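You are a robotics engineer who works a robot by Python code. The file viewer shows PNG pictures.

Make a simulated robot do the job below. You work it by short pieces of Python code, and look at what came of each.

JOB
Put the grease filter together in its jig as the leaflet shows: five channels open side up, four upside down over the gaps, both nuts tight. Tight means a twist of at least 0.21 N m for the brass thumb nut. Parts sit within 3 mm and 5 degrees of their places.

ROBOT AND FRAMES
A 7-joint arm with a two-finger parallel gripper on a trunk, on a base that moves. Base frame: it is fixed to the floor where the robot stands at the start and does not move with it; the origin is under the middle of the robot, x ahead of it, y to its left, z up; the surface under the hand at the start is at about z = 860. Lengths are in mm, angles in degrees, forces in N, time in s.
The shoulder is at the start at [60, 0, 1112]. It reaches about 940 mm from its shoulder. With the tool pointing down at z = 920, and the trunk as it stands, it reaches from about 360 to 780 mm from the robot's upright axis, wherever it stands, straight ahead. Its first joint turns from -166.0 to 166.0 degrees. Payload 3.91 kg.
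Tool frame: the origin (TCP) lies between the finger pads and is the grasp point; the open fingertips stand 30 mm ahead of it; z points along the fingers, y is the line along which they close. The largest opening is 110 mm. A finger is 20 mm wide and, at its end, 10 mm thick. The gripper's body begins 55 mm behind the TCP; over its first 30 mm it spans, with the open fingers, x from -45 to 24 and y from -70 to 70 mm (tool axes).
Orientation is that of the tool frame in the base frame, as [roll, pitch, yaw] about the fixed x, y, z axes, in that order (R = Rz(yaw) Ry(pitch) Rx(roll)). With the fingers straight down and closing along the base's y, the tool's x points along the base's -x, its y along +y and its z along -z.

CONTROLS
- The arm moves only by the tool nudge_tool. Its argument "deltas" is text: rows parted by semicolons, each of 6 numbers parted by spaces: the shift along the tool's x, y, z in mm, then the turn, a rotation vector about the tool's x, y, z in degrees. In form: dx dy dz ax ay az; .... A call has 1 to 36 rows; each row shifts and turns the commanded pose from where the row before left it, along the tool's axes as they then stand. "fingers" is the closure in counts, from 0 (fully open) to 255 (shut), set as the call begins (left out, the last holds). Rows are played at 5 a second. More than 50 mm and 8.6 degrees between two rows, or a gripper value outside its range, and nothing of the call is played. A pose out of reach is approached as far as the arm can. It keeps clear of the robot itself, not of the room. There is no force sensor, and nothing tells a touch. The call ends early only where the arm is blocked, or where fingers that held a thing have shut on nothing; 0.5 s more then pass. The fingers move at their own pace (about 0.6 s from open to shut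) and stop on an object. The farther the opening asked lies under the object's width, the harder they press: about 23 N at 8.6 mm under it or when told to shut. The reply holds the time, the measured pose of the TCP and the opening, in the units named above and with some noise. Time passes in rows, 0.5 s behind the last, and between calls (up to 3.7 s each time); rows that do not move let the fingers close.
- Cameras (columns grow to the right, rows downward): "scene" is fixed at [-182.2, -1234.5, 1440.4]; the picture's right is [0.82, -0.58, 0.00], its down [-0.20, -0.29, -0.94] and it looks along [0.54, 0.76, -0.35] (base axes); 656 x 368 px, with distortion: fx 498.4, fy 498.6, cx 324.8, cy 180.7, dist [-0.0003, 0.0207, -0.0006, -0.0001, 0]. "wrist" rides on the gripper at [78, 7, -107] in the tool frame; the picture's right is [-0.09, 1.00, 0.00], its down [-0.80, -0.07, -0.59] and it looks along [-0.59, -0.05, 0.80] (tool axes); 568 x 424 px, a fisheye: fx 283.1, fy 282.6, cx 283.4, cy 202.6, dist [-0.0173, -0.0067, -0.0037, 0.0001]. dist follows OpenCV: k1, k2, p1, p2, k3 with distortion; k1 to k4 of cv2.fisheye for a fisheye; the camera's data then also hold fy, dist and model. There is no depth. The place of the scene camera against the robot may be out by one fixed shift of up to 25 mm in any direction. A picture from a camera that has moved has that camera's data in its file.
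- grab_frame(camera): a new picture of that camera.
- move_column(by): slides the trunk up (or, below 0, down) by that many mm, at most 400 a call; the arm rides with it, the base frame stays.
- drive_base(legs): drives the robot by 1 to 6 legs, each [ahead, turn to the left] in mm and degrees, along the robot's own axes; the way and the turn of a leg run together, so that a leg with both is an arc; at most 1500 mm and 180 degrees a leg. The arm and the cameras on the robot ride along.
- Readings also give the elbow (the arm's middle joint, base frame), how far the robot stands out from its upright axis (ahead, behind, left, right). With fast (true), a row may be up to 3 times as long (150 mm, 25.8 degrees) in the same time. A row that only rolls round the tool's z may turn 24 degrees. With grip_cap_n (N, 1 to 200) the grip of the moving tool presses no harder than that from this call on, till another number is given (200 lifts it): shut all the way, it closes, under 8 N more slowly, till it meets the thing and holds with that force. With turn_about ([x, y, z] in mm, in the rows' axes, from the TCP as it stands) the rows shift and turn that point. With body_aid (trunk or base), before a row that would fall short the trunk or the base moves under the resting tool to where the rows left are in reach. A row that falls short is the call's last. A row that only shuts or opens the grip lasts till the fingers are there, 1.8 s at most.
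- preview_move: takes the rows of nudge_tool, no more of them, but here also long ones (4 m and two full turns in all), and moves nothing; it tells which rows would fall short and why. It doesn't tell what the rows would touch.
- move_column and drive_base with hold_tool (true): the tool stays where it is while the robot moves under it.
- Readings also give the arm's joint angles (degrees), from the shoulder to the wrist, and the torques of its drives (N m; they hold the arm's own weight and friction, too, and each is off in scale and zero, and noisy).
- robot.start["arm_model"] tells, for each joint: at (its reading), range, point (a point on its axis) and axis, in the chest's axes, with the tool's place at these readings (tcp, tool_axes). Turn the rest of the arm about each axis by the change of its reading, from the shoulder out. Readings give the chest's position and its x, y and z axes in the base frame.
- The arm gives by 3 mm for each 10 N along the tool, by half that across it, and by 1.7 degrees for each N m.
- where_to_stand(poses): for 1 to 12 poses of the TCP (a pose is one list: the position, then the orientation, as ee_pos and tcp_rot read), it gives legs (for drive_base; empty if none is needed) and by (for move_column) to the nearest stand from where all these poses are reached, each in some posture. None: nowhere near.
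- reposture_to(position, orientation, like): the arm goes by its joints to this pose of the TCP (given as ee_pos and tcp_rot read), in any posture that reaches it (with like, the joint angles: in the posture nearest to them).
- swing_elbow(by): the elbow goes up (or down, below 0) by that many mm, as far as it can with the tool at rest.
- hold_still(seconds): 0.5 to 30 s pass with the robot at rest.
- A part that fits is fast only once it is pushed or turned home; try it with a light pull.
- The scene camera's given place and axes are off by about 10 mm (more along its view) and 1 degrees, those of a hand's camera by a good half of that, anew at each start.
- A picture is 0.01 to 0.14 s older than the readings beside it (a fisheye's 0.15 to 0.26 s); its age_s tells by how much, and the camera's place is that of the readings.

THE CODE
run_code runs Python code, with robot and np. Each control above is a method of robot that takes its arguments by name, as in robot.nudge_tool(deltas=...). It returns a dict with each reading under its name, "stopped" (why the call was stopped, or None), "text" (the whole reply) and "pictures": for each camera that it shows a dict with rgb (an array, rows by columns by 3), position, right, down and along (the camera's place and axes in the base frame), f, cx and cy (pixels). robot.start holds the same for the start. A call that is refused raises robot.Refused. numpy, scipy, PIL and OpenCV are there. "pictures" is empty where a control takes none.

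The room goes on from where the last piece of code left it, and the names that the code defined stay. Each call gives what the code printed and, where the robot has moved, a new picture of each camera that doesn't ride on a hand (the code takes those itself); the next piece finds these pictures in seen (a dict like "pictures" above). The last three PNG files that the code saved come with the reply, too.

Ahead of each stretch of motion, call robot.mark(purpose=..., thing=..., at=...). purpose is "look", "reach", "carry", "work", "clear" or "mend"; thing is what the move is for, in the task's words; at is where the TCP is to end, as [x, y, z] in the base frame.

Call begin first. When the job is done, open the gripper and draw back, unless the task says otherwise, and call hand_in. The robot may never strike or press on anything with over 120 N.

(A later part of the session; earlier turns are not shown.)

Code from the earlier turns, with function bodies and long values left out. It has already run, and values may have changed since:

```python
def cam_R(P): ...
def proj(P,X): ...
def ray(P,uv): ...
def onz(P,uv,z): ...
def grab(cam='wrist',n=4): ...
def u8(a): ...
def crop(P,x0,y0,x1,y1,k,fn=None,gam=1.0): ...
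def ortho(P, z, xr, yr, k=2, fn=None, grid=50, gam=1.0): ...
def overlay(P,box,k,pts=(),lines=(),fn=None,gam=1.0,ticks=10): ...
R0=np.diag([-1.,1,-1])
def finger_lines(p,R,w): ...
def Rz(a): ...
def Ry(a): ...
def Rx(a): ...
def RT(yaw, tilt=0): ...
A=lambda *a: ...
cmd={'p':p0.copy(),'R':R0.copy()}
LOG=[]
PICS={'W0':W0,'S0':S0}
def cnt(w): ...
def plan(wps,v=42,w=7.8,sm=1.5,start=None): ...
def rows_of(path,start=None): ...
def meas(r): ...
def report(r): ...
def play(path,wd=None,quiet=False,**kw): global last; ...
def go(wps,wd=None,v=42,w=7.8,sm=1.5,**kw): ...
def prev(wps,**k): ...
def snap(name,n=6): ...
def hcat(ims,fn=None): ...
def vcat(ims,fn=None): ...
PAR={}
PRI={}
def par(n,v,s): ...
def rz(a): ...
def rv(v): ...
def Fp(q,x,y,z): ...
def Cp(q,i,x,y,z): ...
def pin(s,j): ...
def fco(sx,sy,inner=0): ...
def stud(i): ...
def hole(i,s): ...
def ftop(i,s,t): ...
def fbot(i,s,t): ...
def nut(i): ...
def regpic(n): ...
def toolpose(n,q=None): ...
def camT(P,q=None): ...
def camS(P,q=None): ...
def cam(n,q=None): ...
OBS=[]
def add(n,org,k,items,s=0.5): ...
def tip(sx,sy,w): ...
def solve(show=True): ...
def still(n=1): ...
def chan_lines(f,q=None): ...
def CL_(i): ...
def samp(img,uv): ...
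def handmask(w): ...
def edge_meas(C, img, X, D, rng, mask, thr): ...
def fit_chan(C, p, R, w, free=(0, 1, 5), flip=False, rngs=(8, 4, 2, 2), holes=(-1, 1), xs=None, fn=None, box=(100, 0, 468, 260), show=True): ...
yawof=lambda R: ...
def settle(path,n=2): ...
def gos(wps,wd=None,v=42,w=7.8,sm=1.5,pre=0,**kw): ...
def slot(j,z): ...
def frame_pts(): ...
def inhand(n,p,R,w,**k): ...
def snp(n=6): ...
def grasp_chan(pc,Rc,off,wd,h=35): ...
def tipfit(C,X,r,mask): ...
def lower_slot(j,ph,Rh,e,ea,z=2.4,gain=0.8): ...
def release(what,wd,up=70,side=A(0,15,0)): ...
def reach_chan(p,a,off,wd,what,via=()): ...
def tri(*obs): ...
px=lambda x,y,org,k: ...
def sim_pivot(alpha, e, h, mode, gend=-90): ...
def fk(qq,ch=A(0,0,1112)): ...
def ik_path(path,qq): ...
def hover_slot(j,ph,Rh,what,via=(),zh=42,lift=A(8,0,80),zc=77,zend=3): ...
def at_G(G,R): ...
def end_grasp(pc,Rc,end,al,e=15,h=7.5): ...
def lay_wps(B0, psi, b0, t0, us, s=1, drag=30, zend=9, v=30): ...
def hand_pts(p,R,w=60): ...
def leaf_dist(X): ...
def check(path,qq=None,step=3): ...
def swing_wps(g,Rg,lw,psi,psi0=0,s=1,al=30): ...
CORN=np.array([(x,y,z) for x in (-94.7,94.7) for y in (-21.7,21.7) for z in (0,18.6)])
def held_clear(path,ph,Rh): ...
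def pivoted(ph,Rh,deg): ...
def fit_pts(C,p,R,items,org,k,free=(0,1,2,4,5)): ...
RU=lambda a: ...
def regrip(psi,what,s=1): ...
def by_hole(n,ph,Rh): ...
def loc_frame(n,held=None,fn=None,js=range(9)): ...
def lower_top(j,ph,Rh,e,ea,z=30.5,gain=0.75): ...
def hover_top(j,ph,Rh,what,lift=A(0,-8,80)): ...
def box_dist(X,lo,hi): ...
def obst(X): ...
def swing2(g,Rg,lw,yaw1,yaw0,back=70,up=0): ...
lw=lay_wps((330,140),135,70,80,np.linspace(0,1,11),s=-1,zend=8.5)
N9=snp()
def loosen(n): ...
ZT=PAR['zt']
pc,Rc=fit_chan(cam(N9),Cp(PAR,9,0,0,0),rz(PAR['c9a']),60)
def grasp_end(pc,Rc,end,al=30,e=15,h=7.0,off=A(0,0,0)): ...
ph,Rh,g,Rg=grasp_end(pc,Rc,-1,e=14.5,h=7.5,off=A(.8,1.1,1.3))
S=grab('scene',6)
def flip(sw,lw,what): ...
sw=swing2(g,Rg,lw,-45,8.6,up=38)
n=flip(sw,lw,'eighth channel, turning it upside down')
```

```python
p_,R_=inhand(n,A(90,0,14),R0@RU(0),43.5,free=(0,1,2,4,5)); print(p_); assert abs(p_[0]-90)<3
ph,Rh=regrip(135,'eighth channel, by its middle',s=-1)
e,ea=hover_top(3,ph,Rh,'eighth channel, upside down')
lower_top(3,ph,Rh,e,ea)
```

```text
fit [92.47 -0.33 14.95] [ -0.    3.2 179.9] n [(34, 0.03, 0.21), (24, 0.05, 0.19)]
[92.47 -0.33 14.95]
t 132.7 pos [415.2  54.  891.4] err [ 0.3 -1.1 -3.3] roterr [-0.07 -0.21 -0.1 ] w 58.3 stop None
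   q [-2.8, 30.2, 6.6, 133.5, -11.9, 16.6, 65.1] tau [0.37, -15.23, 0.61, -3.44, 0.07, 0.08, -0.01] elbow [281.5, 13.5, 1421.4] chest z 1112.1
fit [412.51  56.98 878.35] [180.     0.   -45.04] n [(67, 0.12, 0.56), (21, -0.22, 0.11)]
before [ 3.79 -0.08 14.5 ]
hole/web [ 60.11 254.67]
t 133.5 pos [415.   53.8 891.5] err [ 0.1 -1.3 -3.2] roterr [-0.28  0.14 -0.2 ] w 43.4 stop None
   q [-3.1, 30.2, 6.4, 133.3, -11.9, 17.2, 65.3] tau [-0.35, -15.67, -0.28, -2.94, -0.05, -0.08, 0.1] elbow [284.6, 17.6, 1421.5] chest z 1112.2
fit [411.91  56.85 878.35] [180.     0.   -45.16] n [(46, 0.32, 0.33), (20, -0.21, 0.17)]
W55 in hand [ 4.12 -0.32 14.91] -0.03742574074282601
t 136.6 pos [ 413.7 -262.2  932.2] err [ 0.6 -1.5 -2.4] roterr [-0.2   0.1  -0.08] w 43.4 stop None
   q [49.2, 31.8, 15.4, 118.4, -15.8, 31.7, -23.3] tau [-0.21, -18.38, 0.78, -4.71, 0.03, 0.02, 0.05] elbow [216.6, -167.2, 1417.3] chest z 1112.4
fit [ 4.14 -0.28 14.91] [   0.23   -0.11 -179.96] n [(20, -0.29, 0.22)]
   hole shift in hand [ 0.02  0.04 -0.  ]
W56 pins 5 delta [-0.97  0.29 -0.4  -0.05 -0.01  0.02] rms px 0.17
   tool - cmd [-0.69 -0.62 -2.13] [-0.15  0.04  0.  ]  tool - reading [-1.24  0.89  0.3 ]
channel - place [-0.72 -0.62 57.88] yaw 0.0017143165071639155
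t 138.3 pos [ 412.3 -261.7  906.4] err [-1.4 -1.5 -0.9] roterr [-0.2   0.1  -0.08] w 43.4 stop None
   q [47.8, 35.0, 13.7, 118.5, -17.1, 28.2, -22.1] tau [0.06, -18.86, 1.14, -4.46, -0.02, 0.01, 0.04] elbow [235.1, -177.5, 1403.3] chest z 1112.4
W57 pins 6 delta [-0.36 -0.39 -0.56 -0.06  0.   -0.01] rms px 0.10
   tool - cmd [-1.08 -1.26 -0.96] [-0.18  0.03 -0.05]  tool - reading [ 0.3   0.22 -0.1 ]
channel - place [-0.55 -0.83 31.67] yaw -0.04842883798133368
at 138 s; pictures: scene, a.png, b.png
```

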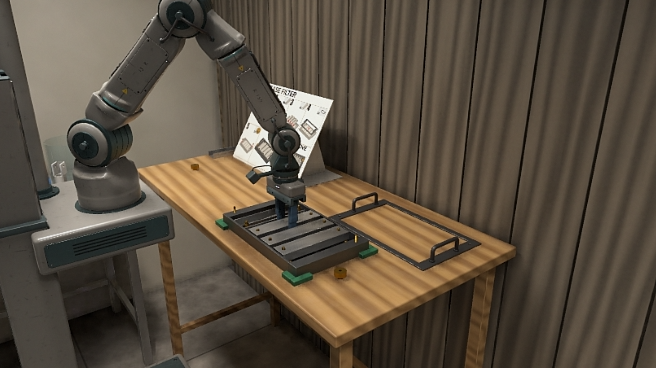

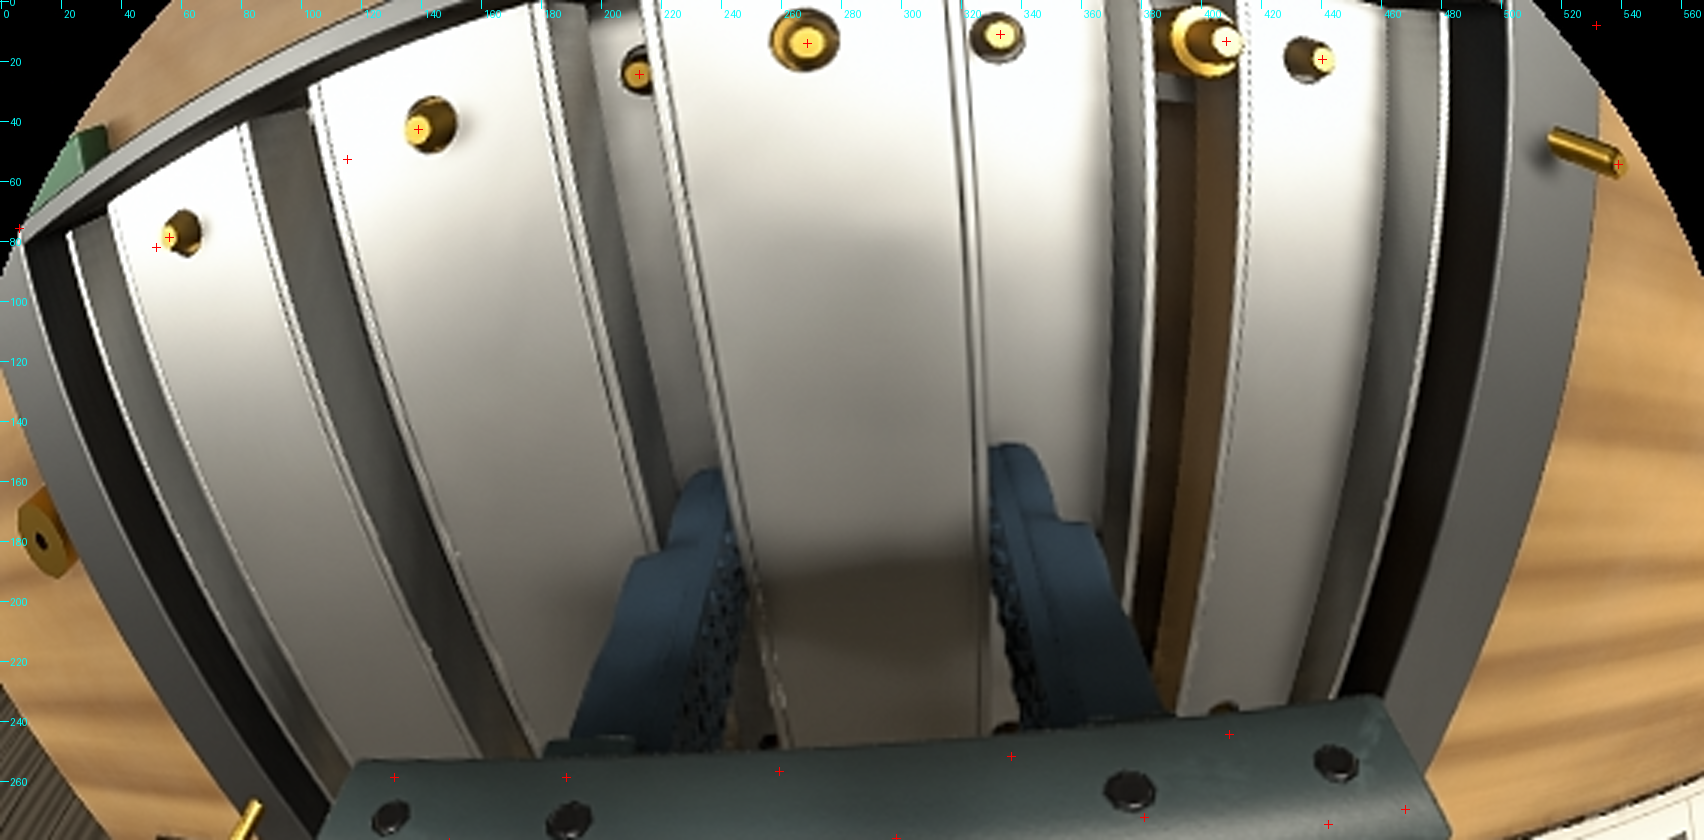

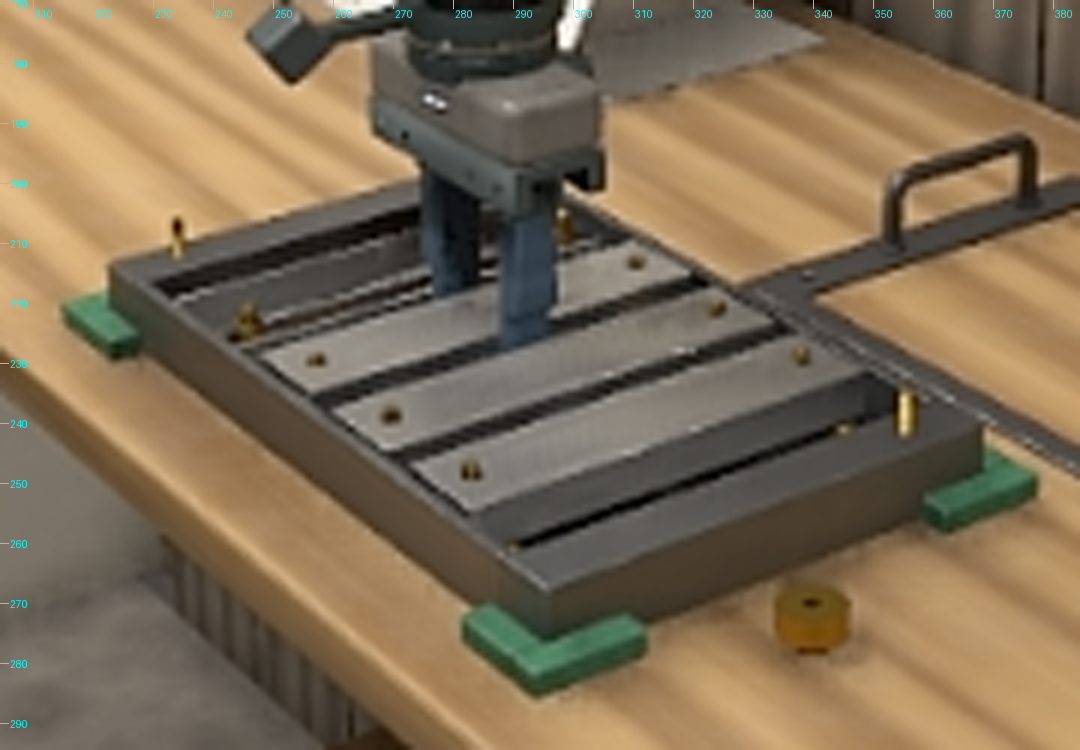

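```python
p8=Cp(PAR,8,0,0,0); R8=rz(PAR['c8a']); g,Rg=end_grasp(p8,R8,-1,30); ph_,Rh_=Rg.T@(p8-g),Rg.T@R8
lw=lay_wps((330,230),135,70,80,np.linspace(0,1,11),s=-1,zend=8.5); sw=swing2(g,Rg,lw,-45,PAR['c8a'],back=85,up=12)
st=(cmd['p']+A(0,15,70),cmd['R']); ap=[(g-Rg[:,2]*40+A(-15,-40,35),Rg),(g-Rg[:,2]*36,Rg,30)]
path=plan(ap+[(g,Rg)]+sw+lw,start=st); hc=min(obst(hand_pts(p,R)).min() for p,R in path); print('hand',hc); check(path,step=6)
path=plan(sw,start=(g,Rg)); cc=min(obst(p+(ph_+CORN@Rh_.T)@R.T).min() for p,R in path); print('channel',cc); held_clear(path,ph_,Rh_)
txt=robot.preview_move(deltas=rows_of([st]+[w[:2] for w in ap+[(g,Rg)]+sw+lw]))['text']; print(txt); assert txt.startswith('every') and hc>25 and cc>20
release('eighth channel',48)
robot.mark(purpose='reach',thing='ninth channel, by its end',at=g.tolist())
gos(ap,wd=60)
N8=snp(); pc,Rc=fit_chan(cam(N8),p8,R8,60)
overlay(cam(N8),(0,0,568,260),3,lines=chan_lines(lambda x,y,z:pc+Rc@A(x,y,z)),fn='a.png',ticks=20)
```

```text
hand 45.71831047019517
0 [ 415. -231.  977.] [ 49.  25.  18. 121. -12.  36. -23.   0.] [232. 281. 172. 207.]
6 [441.  13. 971.] [ 11.  17.  15. 136. -18.  16.  18.   0.] [153. 219. 161. 198.]
12 [467. 262. 966.] [-51.  27. -14. 122. -33.  15.  70.   0.] [125. 214. 147. 184.]
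18 [511. 439. 906.] [-62.  50. -16.  92. -31.  23.  81.   0.] [ 57. 160.  76. 117.]
24 [ 464.  439. 1038.] [-37.  43.  14.  74.  -5.  68.  49.   0.] [173. 194. 228. 268.]
30 [ 423.  320. 1089.] [-13.  37.  21.  89.  25.  84.  44.   0.] [166. 146. 231. 273.]
36 [ 390.  170. 1038.] [ 11.  42.  18. 112.  42.  89.  28.   0.] [129.  95. 146. 150.]
42 [465.  95. 972.] [  3.  35.   7. 109.  23.  61.  33.   0.] [ 87. 112. 134. 178.]
47 [478.  82. 891.] [-16.  35.  -6. 121.   9.  24.  48.   0.] [ 65. 121.  86. 121.]
min clearances hand-leaflet, arm-leaflet, body-table, arm-table [ 57.06  93.48  75.52 116.66] max dq [12.23  4.38  7.99  6.03  6.23  9.54 10.63]
channel 25.004050838212457
lowest [ 8. 23. 26. 27. 29. 33. 40. 47. 45. 40. 36. 36. 37. 40. 46. 41. 31. 23.
 21.] leaflet 23
every row is in reach
t 140.3 pos [ 411.8 -244.2  976.2] err [-1.9  1.  -1.1] roterr [-0.2   0.1  -0.08] w 47.2 stop None
   q [49.3, 25.4, 17.5, 119.4, -12.8, 36.8, -24.0] tau [-0.15, -15.6, 0.86, -5.42, 0.02, 0.08, 0.05] elbow [193.9, -141.3, 1439.6] chest z 1112.4
t 144.6 pos [498.3 437.3 920.7] err [-0.6 -2.  -3.7] roterr [-0.17  0.1  -0.35] w 60.5 stop None
   q [-63.6, 47.6, -15.9, 94.3, -31.2, 24.4, 81.3] tau [-0.31, -23.18, -2.73, -6.02, -0.32, -0.18, 0.04] elbow [204.3, 269.8, 1340.1] chest z 1111.7
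fit [614.81 438.45 859.72] [0.   0.   0.22] n [(79, 0.51, 0.54), (40, 0.34, 0.31)]
at 145 s; pictures: scene, a.png
```

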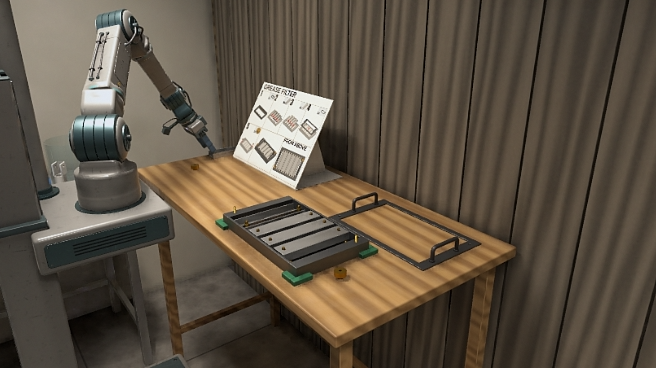

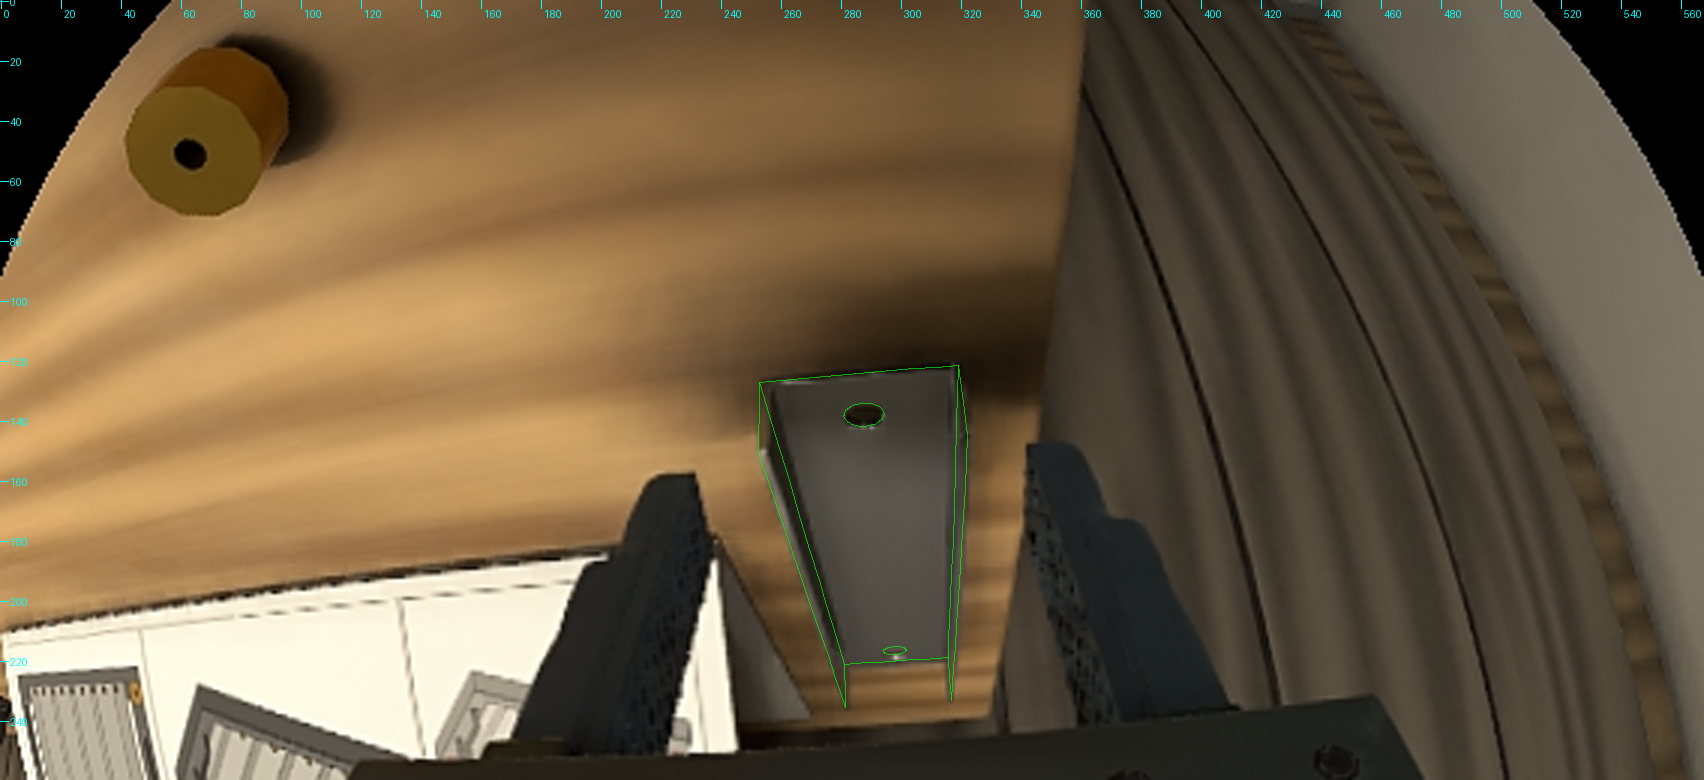

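```python
pc[0]=612.6
ph,Rh,g,Rg=grasp_end(pc,Rc,-1,e=15,h=7.5,off=A(.3,1.0,2.0))
```

```text
t 145.8 pos [516.6 437.3 891.2] err [-1.7 -1.8 -4. ] roterr [-0.17  0.1  -0.02] w 60.5 stop None
   q [-61.7, 51.9, -15.8, 91.2, -31.1, 22.5, 80.8] tau [-0.2, -23.91, -2.84, -5.5, -0.22, -0.16, 0.05] elbow [218.2, 277.9, 1316.3] chest z 1111.7
fit [615.43 438.09 859.72] [ 0.    0.   -0.62] n [(59, 0.63, 0.55), (41, 0.11, 0.56)]
hole/web [13.18 43.93]
t 146.8 pos [518.5 437.8 891.9] err [ 0.2 -1.3 -3.3] roterr [-0.09  0.1   0.13] w 43.1 stop None
   q [-61.6, 52.0, -15.7, 91.2, -31.0, 22.5, 80.7] tau [0.06, -22.95, -2.56, -5.48, -0.1, -0.12, 0.1] elbow [224.8, 279.8, 1315.0] chest z 1111.7
fit [615.79 437.78 859.72] [ 0.    0.   -0.09] n [(49, 0.7, 0.44), (35, 0.15, 0.29)]
W60 tip in channel [-82.68   0.16   7.64]
at 147 s; pictures: scene, a.png
```

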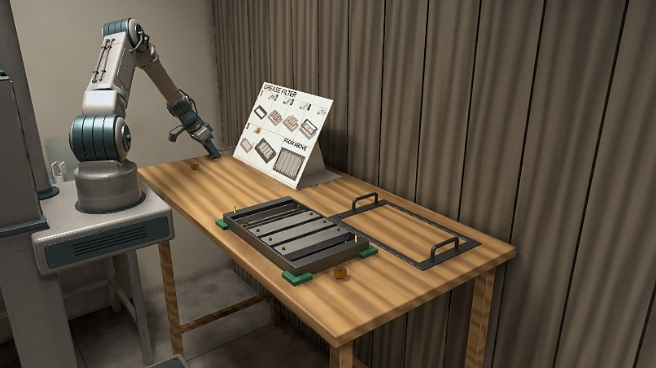

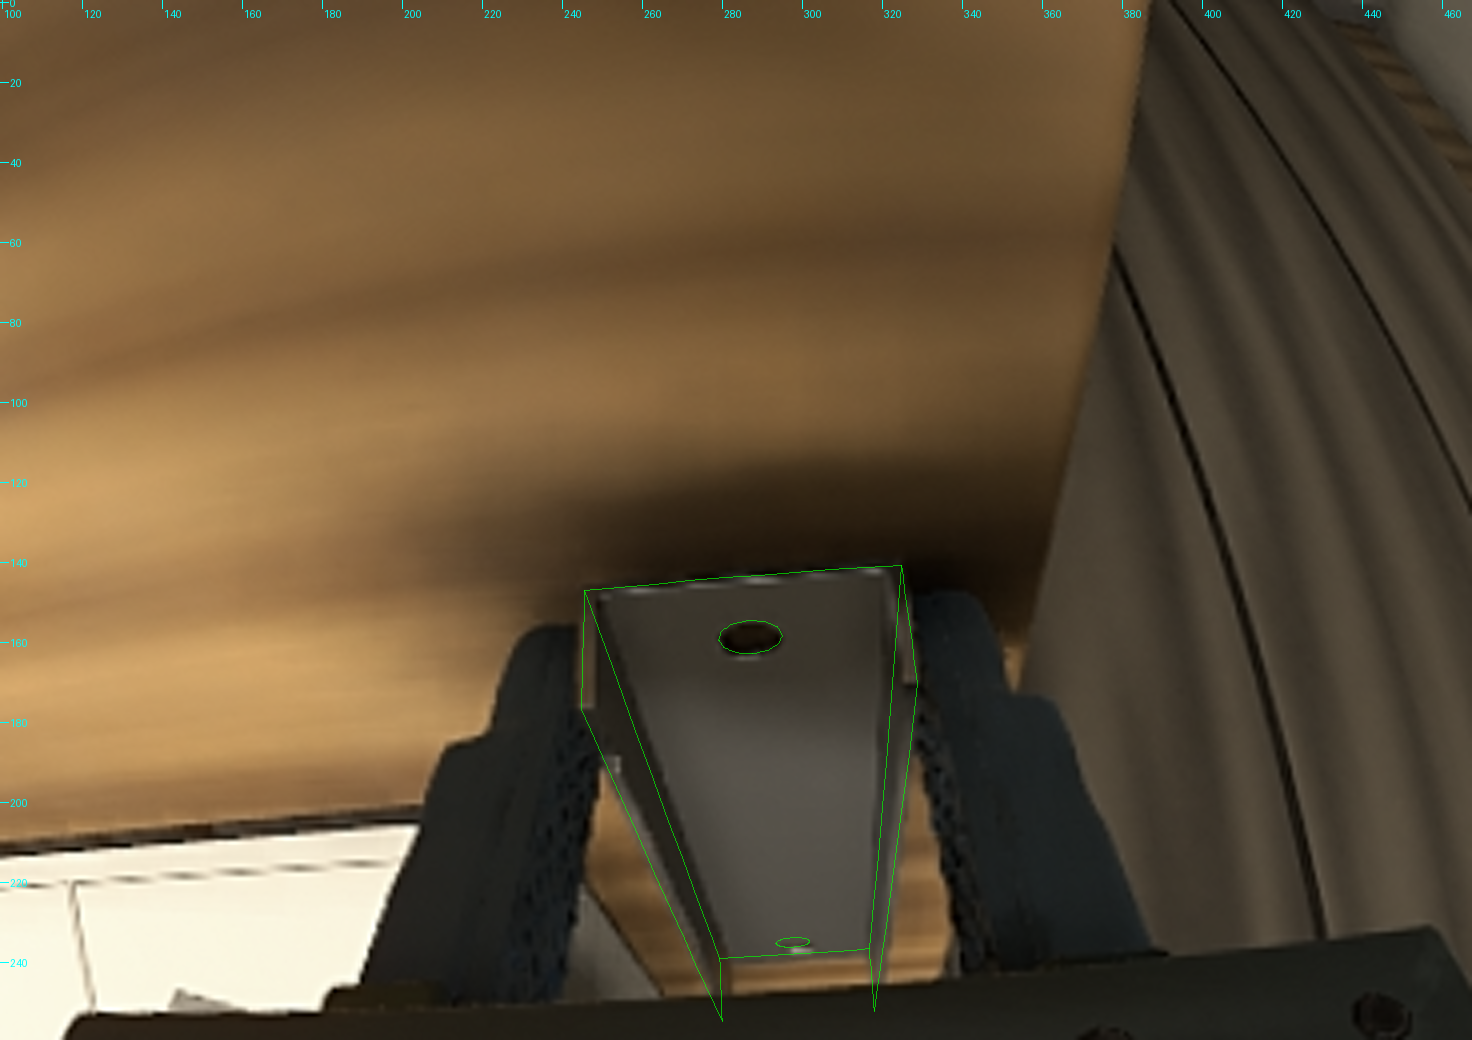

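```python
lw=lay_wps((330,230),135,70,80,np.linspace(0,1,11),s=-1,zend=9.5); sw=swing2(g,Rg,lw,-45,0.2,back=85,up=18)
n=flip(sw,lw,'ninth channel, turning it upside down')
p_,R_=inhand(n,A(92,0,14),R0@RU(0),43.5,free=(0,1,2,4,5))
```

```text
t 153.9 pos [478.8  81.4 891.1] err [ 0.3 -0.1 -1.1] roterr [ 0.    0.28 -0.2 ] w 43.5 stop None
   q [-16.2, 35.4, -6.3, 120.6, 9.0, 24.7, 48.0] tau [0.02, -17.98, -0.35, -3.91, 0.07, -0.15, 0.04] elbow [300.9, 67.0, 1398.8] chest z 1111.9
fit [91.48  0.01 13.03] [  -0.01    1.79 -179.92] n [(34, 0.05, 0.23), (24, 0.14, 0.14)]
at 154 s; pictures: scene, a.png, b.png
```

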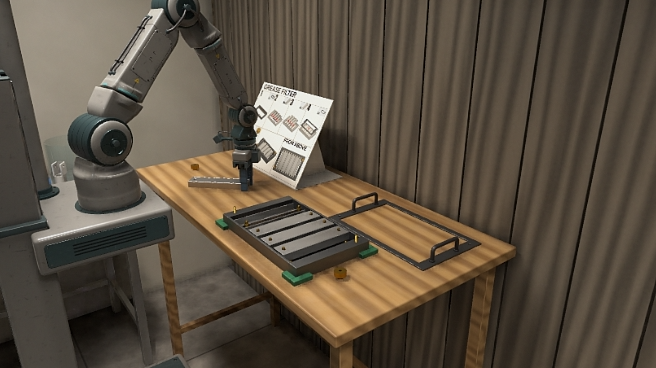

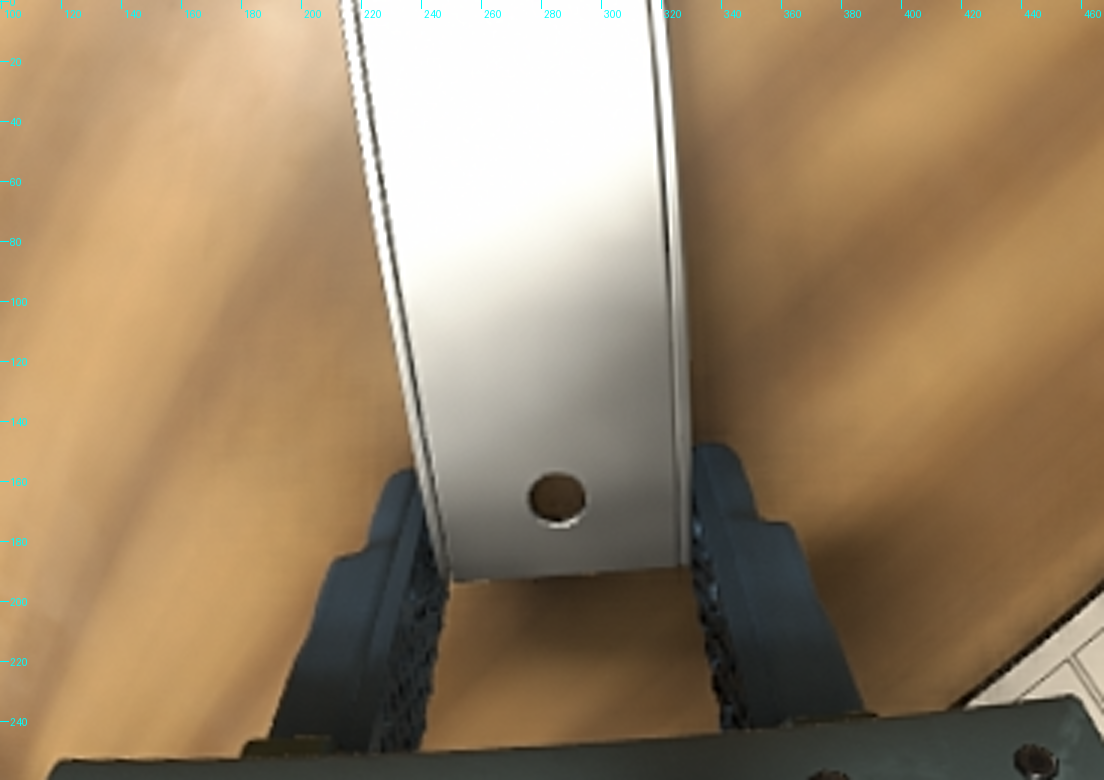

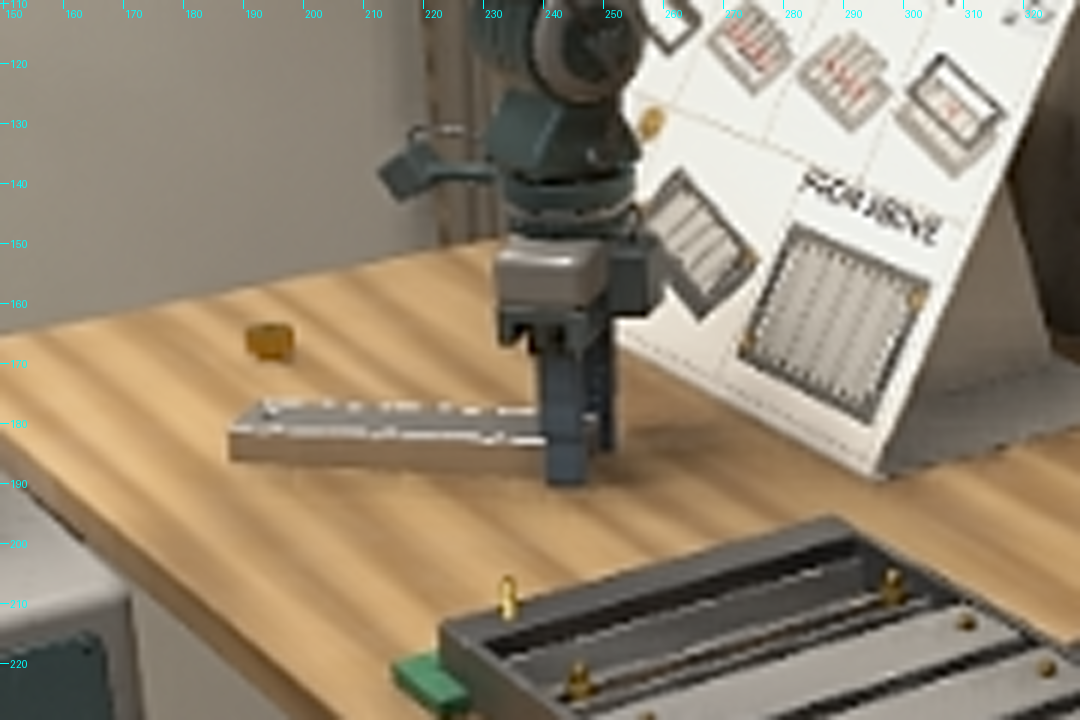

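```python
def regrip(psi,what,s=1,dist=90):
    g=cmd['p']+rz(psi)@A(dist,0,0); g[2]=ZT+35.5; a=psi if s==1 else psi+180
    robot.mark(purpose='reach',thing=what,at=g.tolist())
    gos([(g,RT(a),30)],wd=58,pre=2)
    n=snp(); p,R=fit_chan(cam(n),A(g[0],g[1],ZT+PAR['CH']),RU(a),58,fn='a.png'); tp,tR=toolpose(n); e=tR.T@(p-tp); print('before',e)
    C=cam(n); hv=samp(C['rgb'][...,2],proj(C,[p+R@A(-80,0,0),p+R@A(-70,0,0)])); print('hole/web',hv)
    if abs(e[0])>4.5 or abs(e[1])>3 or hv[1]-hv[0]<25: raise RuntimeError('channel not where expected')
    play(still(2),wd=0); n=snp(); p,R=fit_chan(cam(n),p,R,last['width'],fn='a.png'); tp,tR=toolpose(n)
    print(n,'in hand',tR.T@(p-tp),yawof(R)-yawof(tR@R0)); return tR.T@(p-tp),tR.T@R
ph,Rh=regrip(135,'ninth channel, by its middle',s=-1,dist=92)
e,ea=hover_top(1,ph,Rh,'ninth channel, upside down')
lower_top(1,ph,Rh,e,ea)
overlay(cam(N9),(0,80,220,250),8,fn='c.png',gam=.7)
```

```text
t 156.1 pos [414.2 147.  895.1] err [ 0.8  0.4 -0.1] roterr [-0.28 -0.14 -0.  ] w 57.4 stop None
   q [-29.2, 31.5, -7.4, 129.1, 10.6, 19.8, 57.9] tau [0.65, -15.9, -0.43, -4.0, 0.11, 0.07, -0.03] elbow [265.2, 105.4, 1416.3] chest z 1111.9
fit [414.04 145.69 878.35] [180.    -0.   -45.26] n [(68, 0.33, 0.53), (24, -0.25, 0.2)]
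before [-0.97 -0.51 16.87]
hole/web [ 65.37 254.73]
t 157.1 pos [414.4 147.2 895. ] err [ 1.   0.6 -0.2] roterr [-0.35 -0.21 -0.1 ] w 43.4 stop None
   q [-29.2, 31.6, -7.5, 129.1, 10.6, 19.8, 57.9] tau [1.18, -16.41, -0.38, -3.36, 0.1, 0.06, -0.09] elbow [263.0, 110.2, 1417.0] chest z 1111.9
fit [414.34 146.59 878.35] [180.     0.   -44.93] n [(47, 0.36, 0.56), (24, -0.24, 0.16)]
W63 in hand [-0.54  0.13 16.76] 0.10437224118438593
t 160.4 pos [ 407.9 -204.6  937.6] err [ 0.3 -1.2  1.1] roterr [-0.1  -0.    0.06] w 43.4 stop None
   q [26.1, 27.1, -5.0, 125.1, 4.5, 27.9, -35.3] tau [-0.15, -16.99, -1.06, -4.39, -0.07, -0.05, 0.04] elbow [243.7, -94.1, 1432.5] chest z 1111.9
fit [-0.57  0.23 16.76] [  0.07  -0.28 179.9 ] n [(24, -0.2, 0.17)]
   hole shift in hand [-0.03  0.1   0.  ]
W64 pins 4 delta [-0.63  0.03 -0.22 -0.02  0.    0.01] rms px 0.08
   tool - cmd [-0.   -0.75  0.  ] [-0.11 -0.03  0.07]  tool - reading [-0.26  0.44 -1.11]
channel - place [ 0.03 -0.68 60.  ] yaw 0.0653487223888195
t 162.1 pos [ 408.  -204.2  906.5] err [ 0.4 -1.3 -0.5] roterr [-0.3  -0.2   0.11] w 43.4 stop None
   q [26.8, 31.1, -4.1, 125.6, 5.2, 23.3, -35.9] tau [0.03, -16.89, -0.75, -3.85, -0.01, 0.14, 0.04] elbow [262.7, -105.4, 1420.5] chest z 1112.0
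W65 pins 5 delta [-0.01  0.78 -0.09 -0.05 -0.01  0.03] rms px 0.15
   tool - cmd [ 0.07 -0.52  0.04] [-0.21 -0.16  0.12]  tool - reading [-0.32  0.78  0.53]
channel - place [ 0.09 -0.07 30.54] yaw 0.07440016884270795
at 162 s; pictures: scene, a.png, b.png, c.png
```

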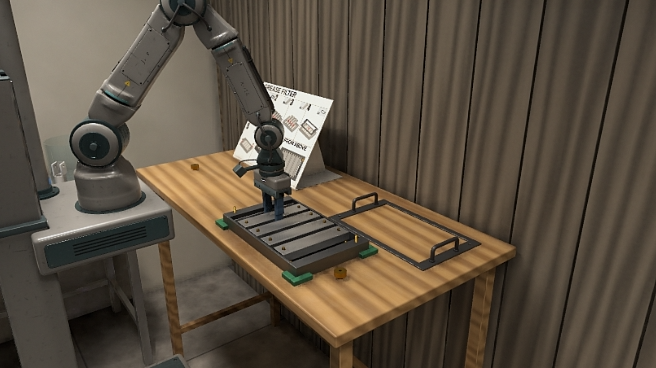

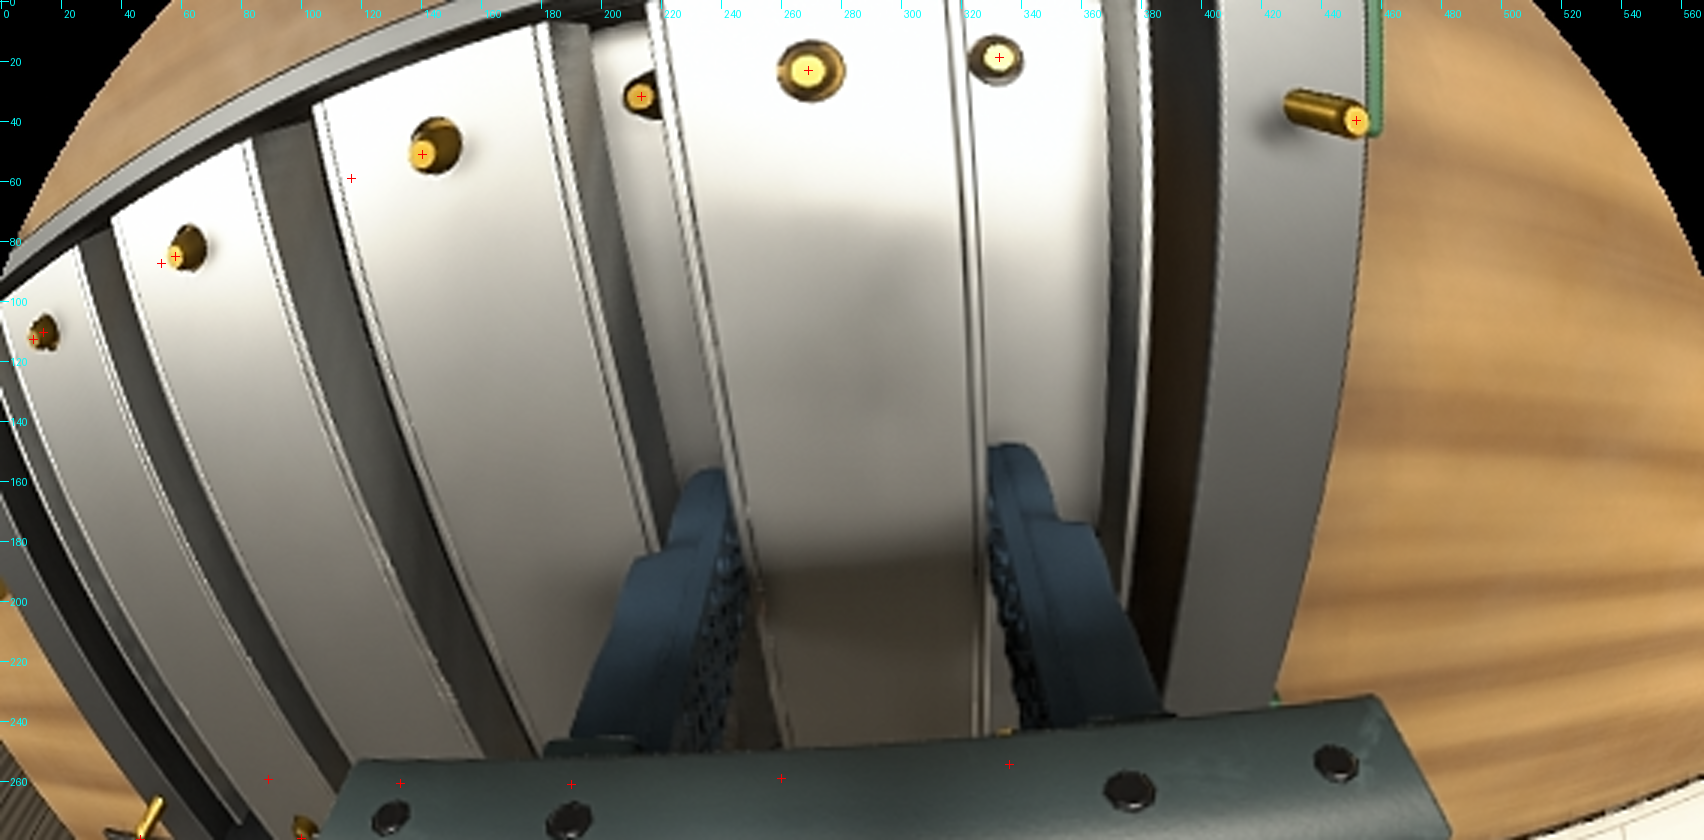

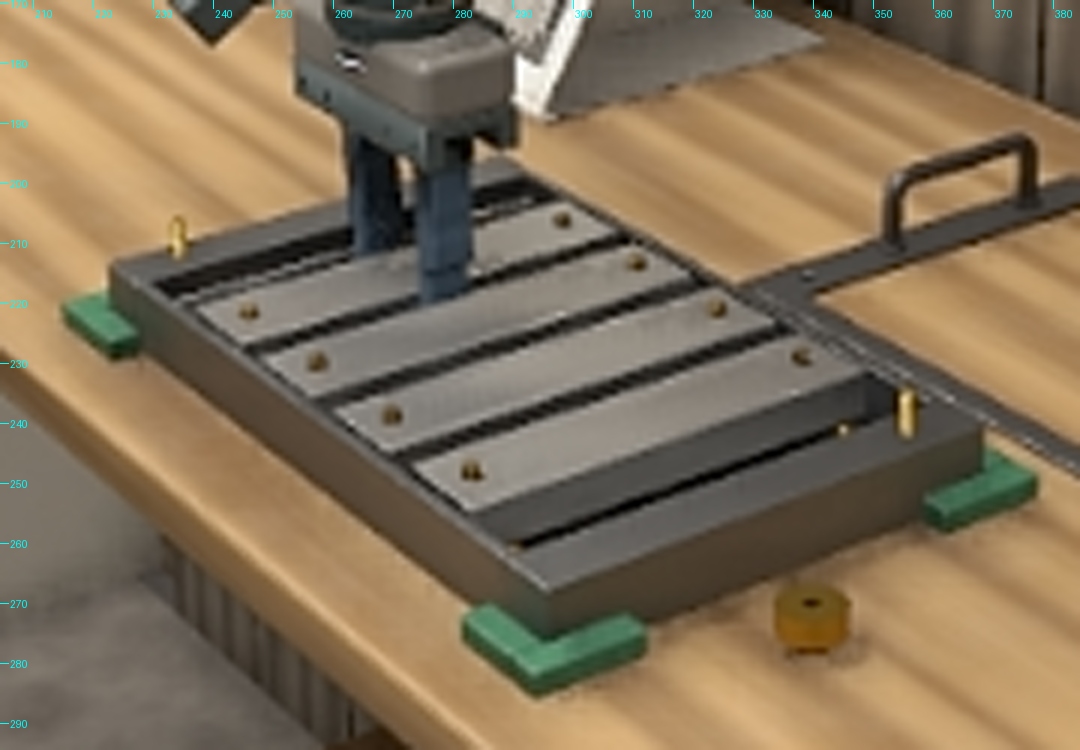

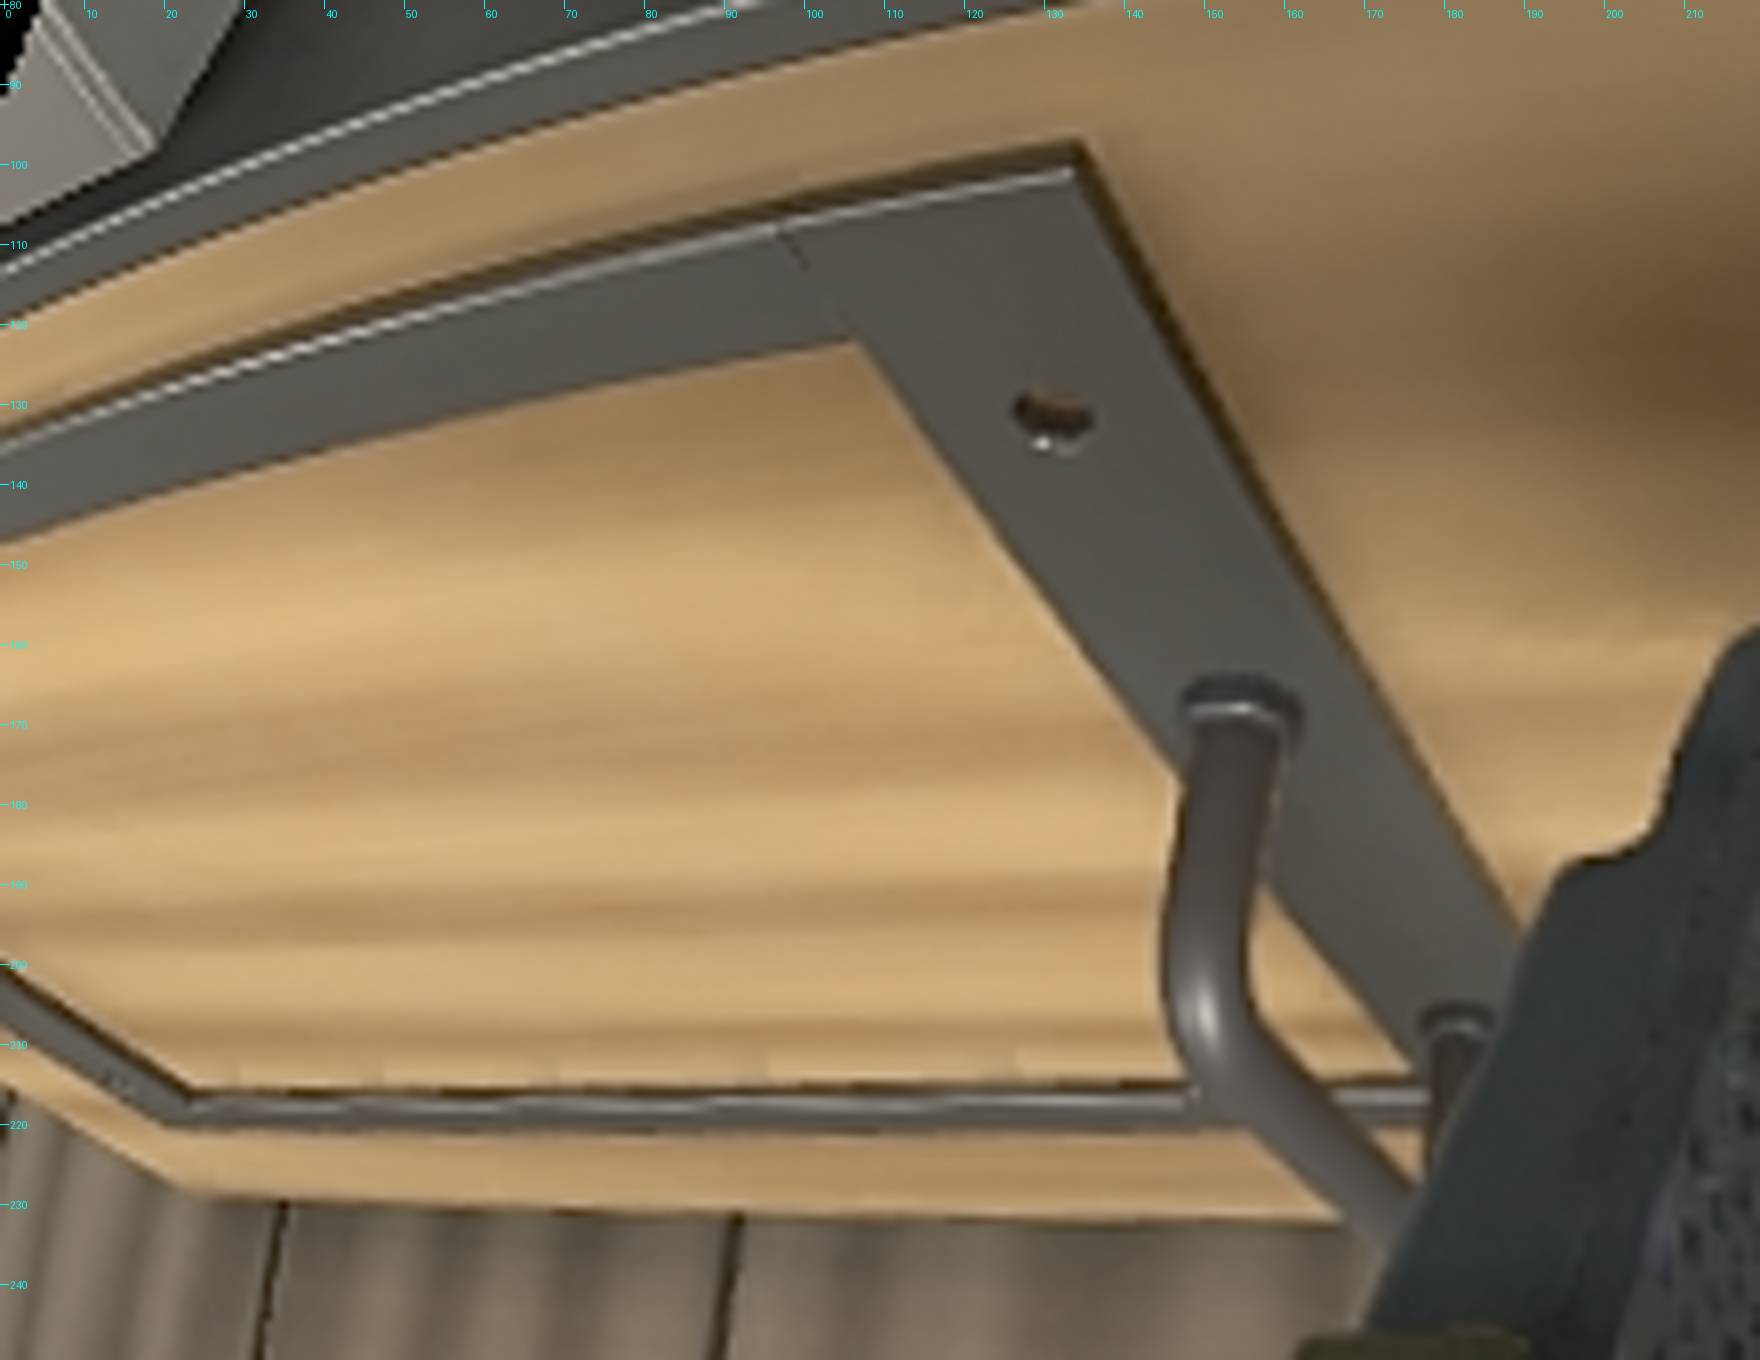

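```python
for n_,v,s in [('lx',660,30),('ly',-420,30),('la',1,5),('LT',2.5,2),('LS',15,5),('HX',40,10),('HH',35,10),('HY',159.7,3)]: par(n_,v,s)
def Lp(q,x,y,z): return A(q['lx'],q['ly'],q['zt'])+rz(q['la'])@A(x,y,z)
def lco(sx,sy,top=1): return lambda q:Lp(q,sx*q['FW'],sy*q['FL'],top*q['LT'])
def lin(sx,sy,top=1): return lambda q:Lp(q,sx*(q['FW']-q['LS']),sy*(q['FL']-q['BW']),top*q['LT'])
def lho(i): return lambda q:Lp(q,(-1 if i==1 else 1)*q['SX'],(1 if i==1 else -1)*q['SY'],q['LT'])
def hnd(sx,sy,top): return lambda q:Lp(q,sx*q['HX'],sy*q['HY'],q['HH'] if top else q['LT']+2)
add(N9,(0,80),8,[(lco(-1,1,0),(1082,140)),(lco(-1,1),(1074,172)),(lin(-1,1),(857,338)),(lho(1),(1053,430)),(lin(1,-1),(190,1103)),(lco(1,-1),(170,1128)),(hnd(-1,1,0),(1238,730),1),(hnd(1,1,0),(1456,1030),1),(hnd(-1,1,1),(1195,1040),1.5)])
add('S0',(205,170),6,[(lco(-1,-1),(1310,601)),(lco(1,-1),(1660,441)),(lco(1,1),(1073,176)),(lin(-1,1),(812,297)),(lin(-1,-1),(1283,559)),(lho(1),(809,276)),(lho(2),(1587,441)),
  (hnd(-1,1,0),(893,244)),(hnd(1,1,0),(1026,199)),(hnd(-1,-1,0),(1362,543)),(hnd(1,-1,0),(1507,479)),(hnd(-1,1,1),(893,180)),(hnd(1,1,1),(1029,138)),(hnd(-1,-1,1),(1368,467)),(hnd(1,-1,1),(1514,405))],s=.8)
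add('W0',(100,120),5,[(lco(-1,1,0),(897,347)),(lco(-1,-1),(94,428)),(lin(-1,1),(828,392)),(lho(1),(869,418))])
add('W1',(20,0),6,[(lco(-1,1,0),(1253,1375)),(lho(1),(1239,1476))])
add('W7',(20,0),6,[(lco(-1,-1),(318,1612))])
solve(False); ZT=PAR['zt']; print({k:round(PAR[k],2) for k in ('lx','ly','la','LT','LS','HX','HH','HY','zt','fx','fy','fa','SX','SY','SH','FH')})
def lid_lines(f):
    q=PAR; L=[[f(a*q['FW'],b*q['FL'],q['LT']) for a,b in ((1,1),(1,-1),(-1,-1),(-1,1),(1,1))],[f(a*(q['FW']-q['LS']),b*(q['FL']-q['BW']),q['LT']) for a,b in ((1,1),(1,-1),(-1,-1),(-1,1),(1,1))]]
    for s in (-1,1):
        L.append([f(-q['HX'],s*q['HY'],q['LT']),f(-q['HX'],s*q['HY'],q['HH']),f(q['HX'],s*q['HY'],q['HH']),f(q['HX'],s*q['HY'],q['LT'])])
        L.append([f(-s*q['SX']+4*np.cos(a),s*q['SY']+4*np.sin(a),q['LT']) for a in np.linspace(0,2*np.pi,13)])
    return L
overlay(cam(N9),(0,80,220,250),8,lines=lid_lines(lambda x,y,z:Lp(PAR,x,y,z)),fn='a.png',gam=.7)
C=cam(N9); X=hnd(-1,1,0)(PAR)+A(0,0,15); print('leg dia',np.linalg.norm(X-C['position'])*np.arccos(ray(C,px(1170,880,(0,80),8))[0]@ray(C,px(1262,890,(0,80),8))[0]))
print('hole dia',np.linalg.norm(onz(C,px(1010,415,(0,80),8),ZT+1.5)-onz(C,px(1097,425,(0,80),8),ZT+1.5)))
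C=cam('W65'); X=stud(1)(PAR)-A(0,0,9); print('stud dia',np.linalg.norm(X-C['position'])*np.arccos(ray(C,px(1328,96,(0,0),3))[0]@ray(C,px(1320,127,(0,0),3))[0]))
# channel weight from the torque log
rows=[]
for r,_,_ in LOG:
    qq=np.array(r['joint angles']); p,R,ax,pt=fk(qq); rows.append((r['clock'],r['width'],p,R,ax,pt,np.array(r['joint torques'])))
def feats(p,R,ax,pt,j):
    gz=A(0,0,-1); m=lambda c:np.cross((c-pt[j])/1000,gz)@ax[j]
    f=[1,m(pt[5]),m(p),m(p+100*R[:,0])-m(p),m(p+100*R[:,1])-m(p)]
    if j<=3: f+=[m(pt[4])]
    if j<=2: f+=[m(pt[3]),m(pt[2])]
    return f,m(p)
free=[r for r in rows if r[2][2]>915 or 20<r[1]<30 or r[1]>55]
TM={}
for j in (1,2,3,4,5):
    M=[];y=[]
    for t,w,p,R,ax,pt,tau in free:
        if 72<t<83: continue
        f,m=feats(p,R,ax,pt,j); M.append(f+[m*(w<3 or 42.5<w<44)]); y.append(tau[j])
    M=np.array(M);y=np.array(y); c=np.linalg.solve(M.T@M+1e-7*np.eye(M.shape[1]),M.T@y); TM[j]=c; s=np.std(M@c-y); print(j+1,'channel weight N %.2f +- %.2f'%(-c[-1],s*np.sqrt(np.linalg.inv(M.T@M+1e-7*np.eye(M.shape[1]))[-1,-1])),'res %.3f'%s)
def ext_tau(r):
    p,R,ax,pt=fk(np.array(r['joint angles'])); return np.array([r['joint torques'][j]-(np.array(feats(p,R,ax,pt,j)[0])@TM[j][:-1] if j in TM else 0) for j in range(7)])
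```

```text
{'lx': 657.59, 'ly': -422.37, 'la': 0.64, 'LT': 3.88, 'LS': 14.11, 'HX': 32.49, 'HH': 40.37, 'HY': 160.83, 'zt': 859.51, 'fx': 409.51, 'fy': -289.95, 'fa': 0.84, 'SX': 74.94, 'SY': 159.53, 'SH': 49.56, 'FH': 31.32}
leg dia 9.27857493028999
hole dia 8.24512145158587
stud dia 5.1641682541046485
2 channel weight N 1.86 +- 0.34 res 0.340
3 channel weight N 1.97 +- 1.44 res 0.206
4 channel weight N 0.34 +- 0.46 res 0.226
5 channel weight N -5.51 +- 57.72 res 0.054
6 channel weight N 26.61 +- 67.91 res 0.071
at 162 s; pictures: a.png
```

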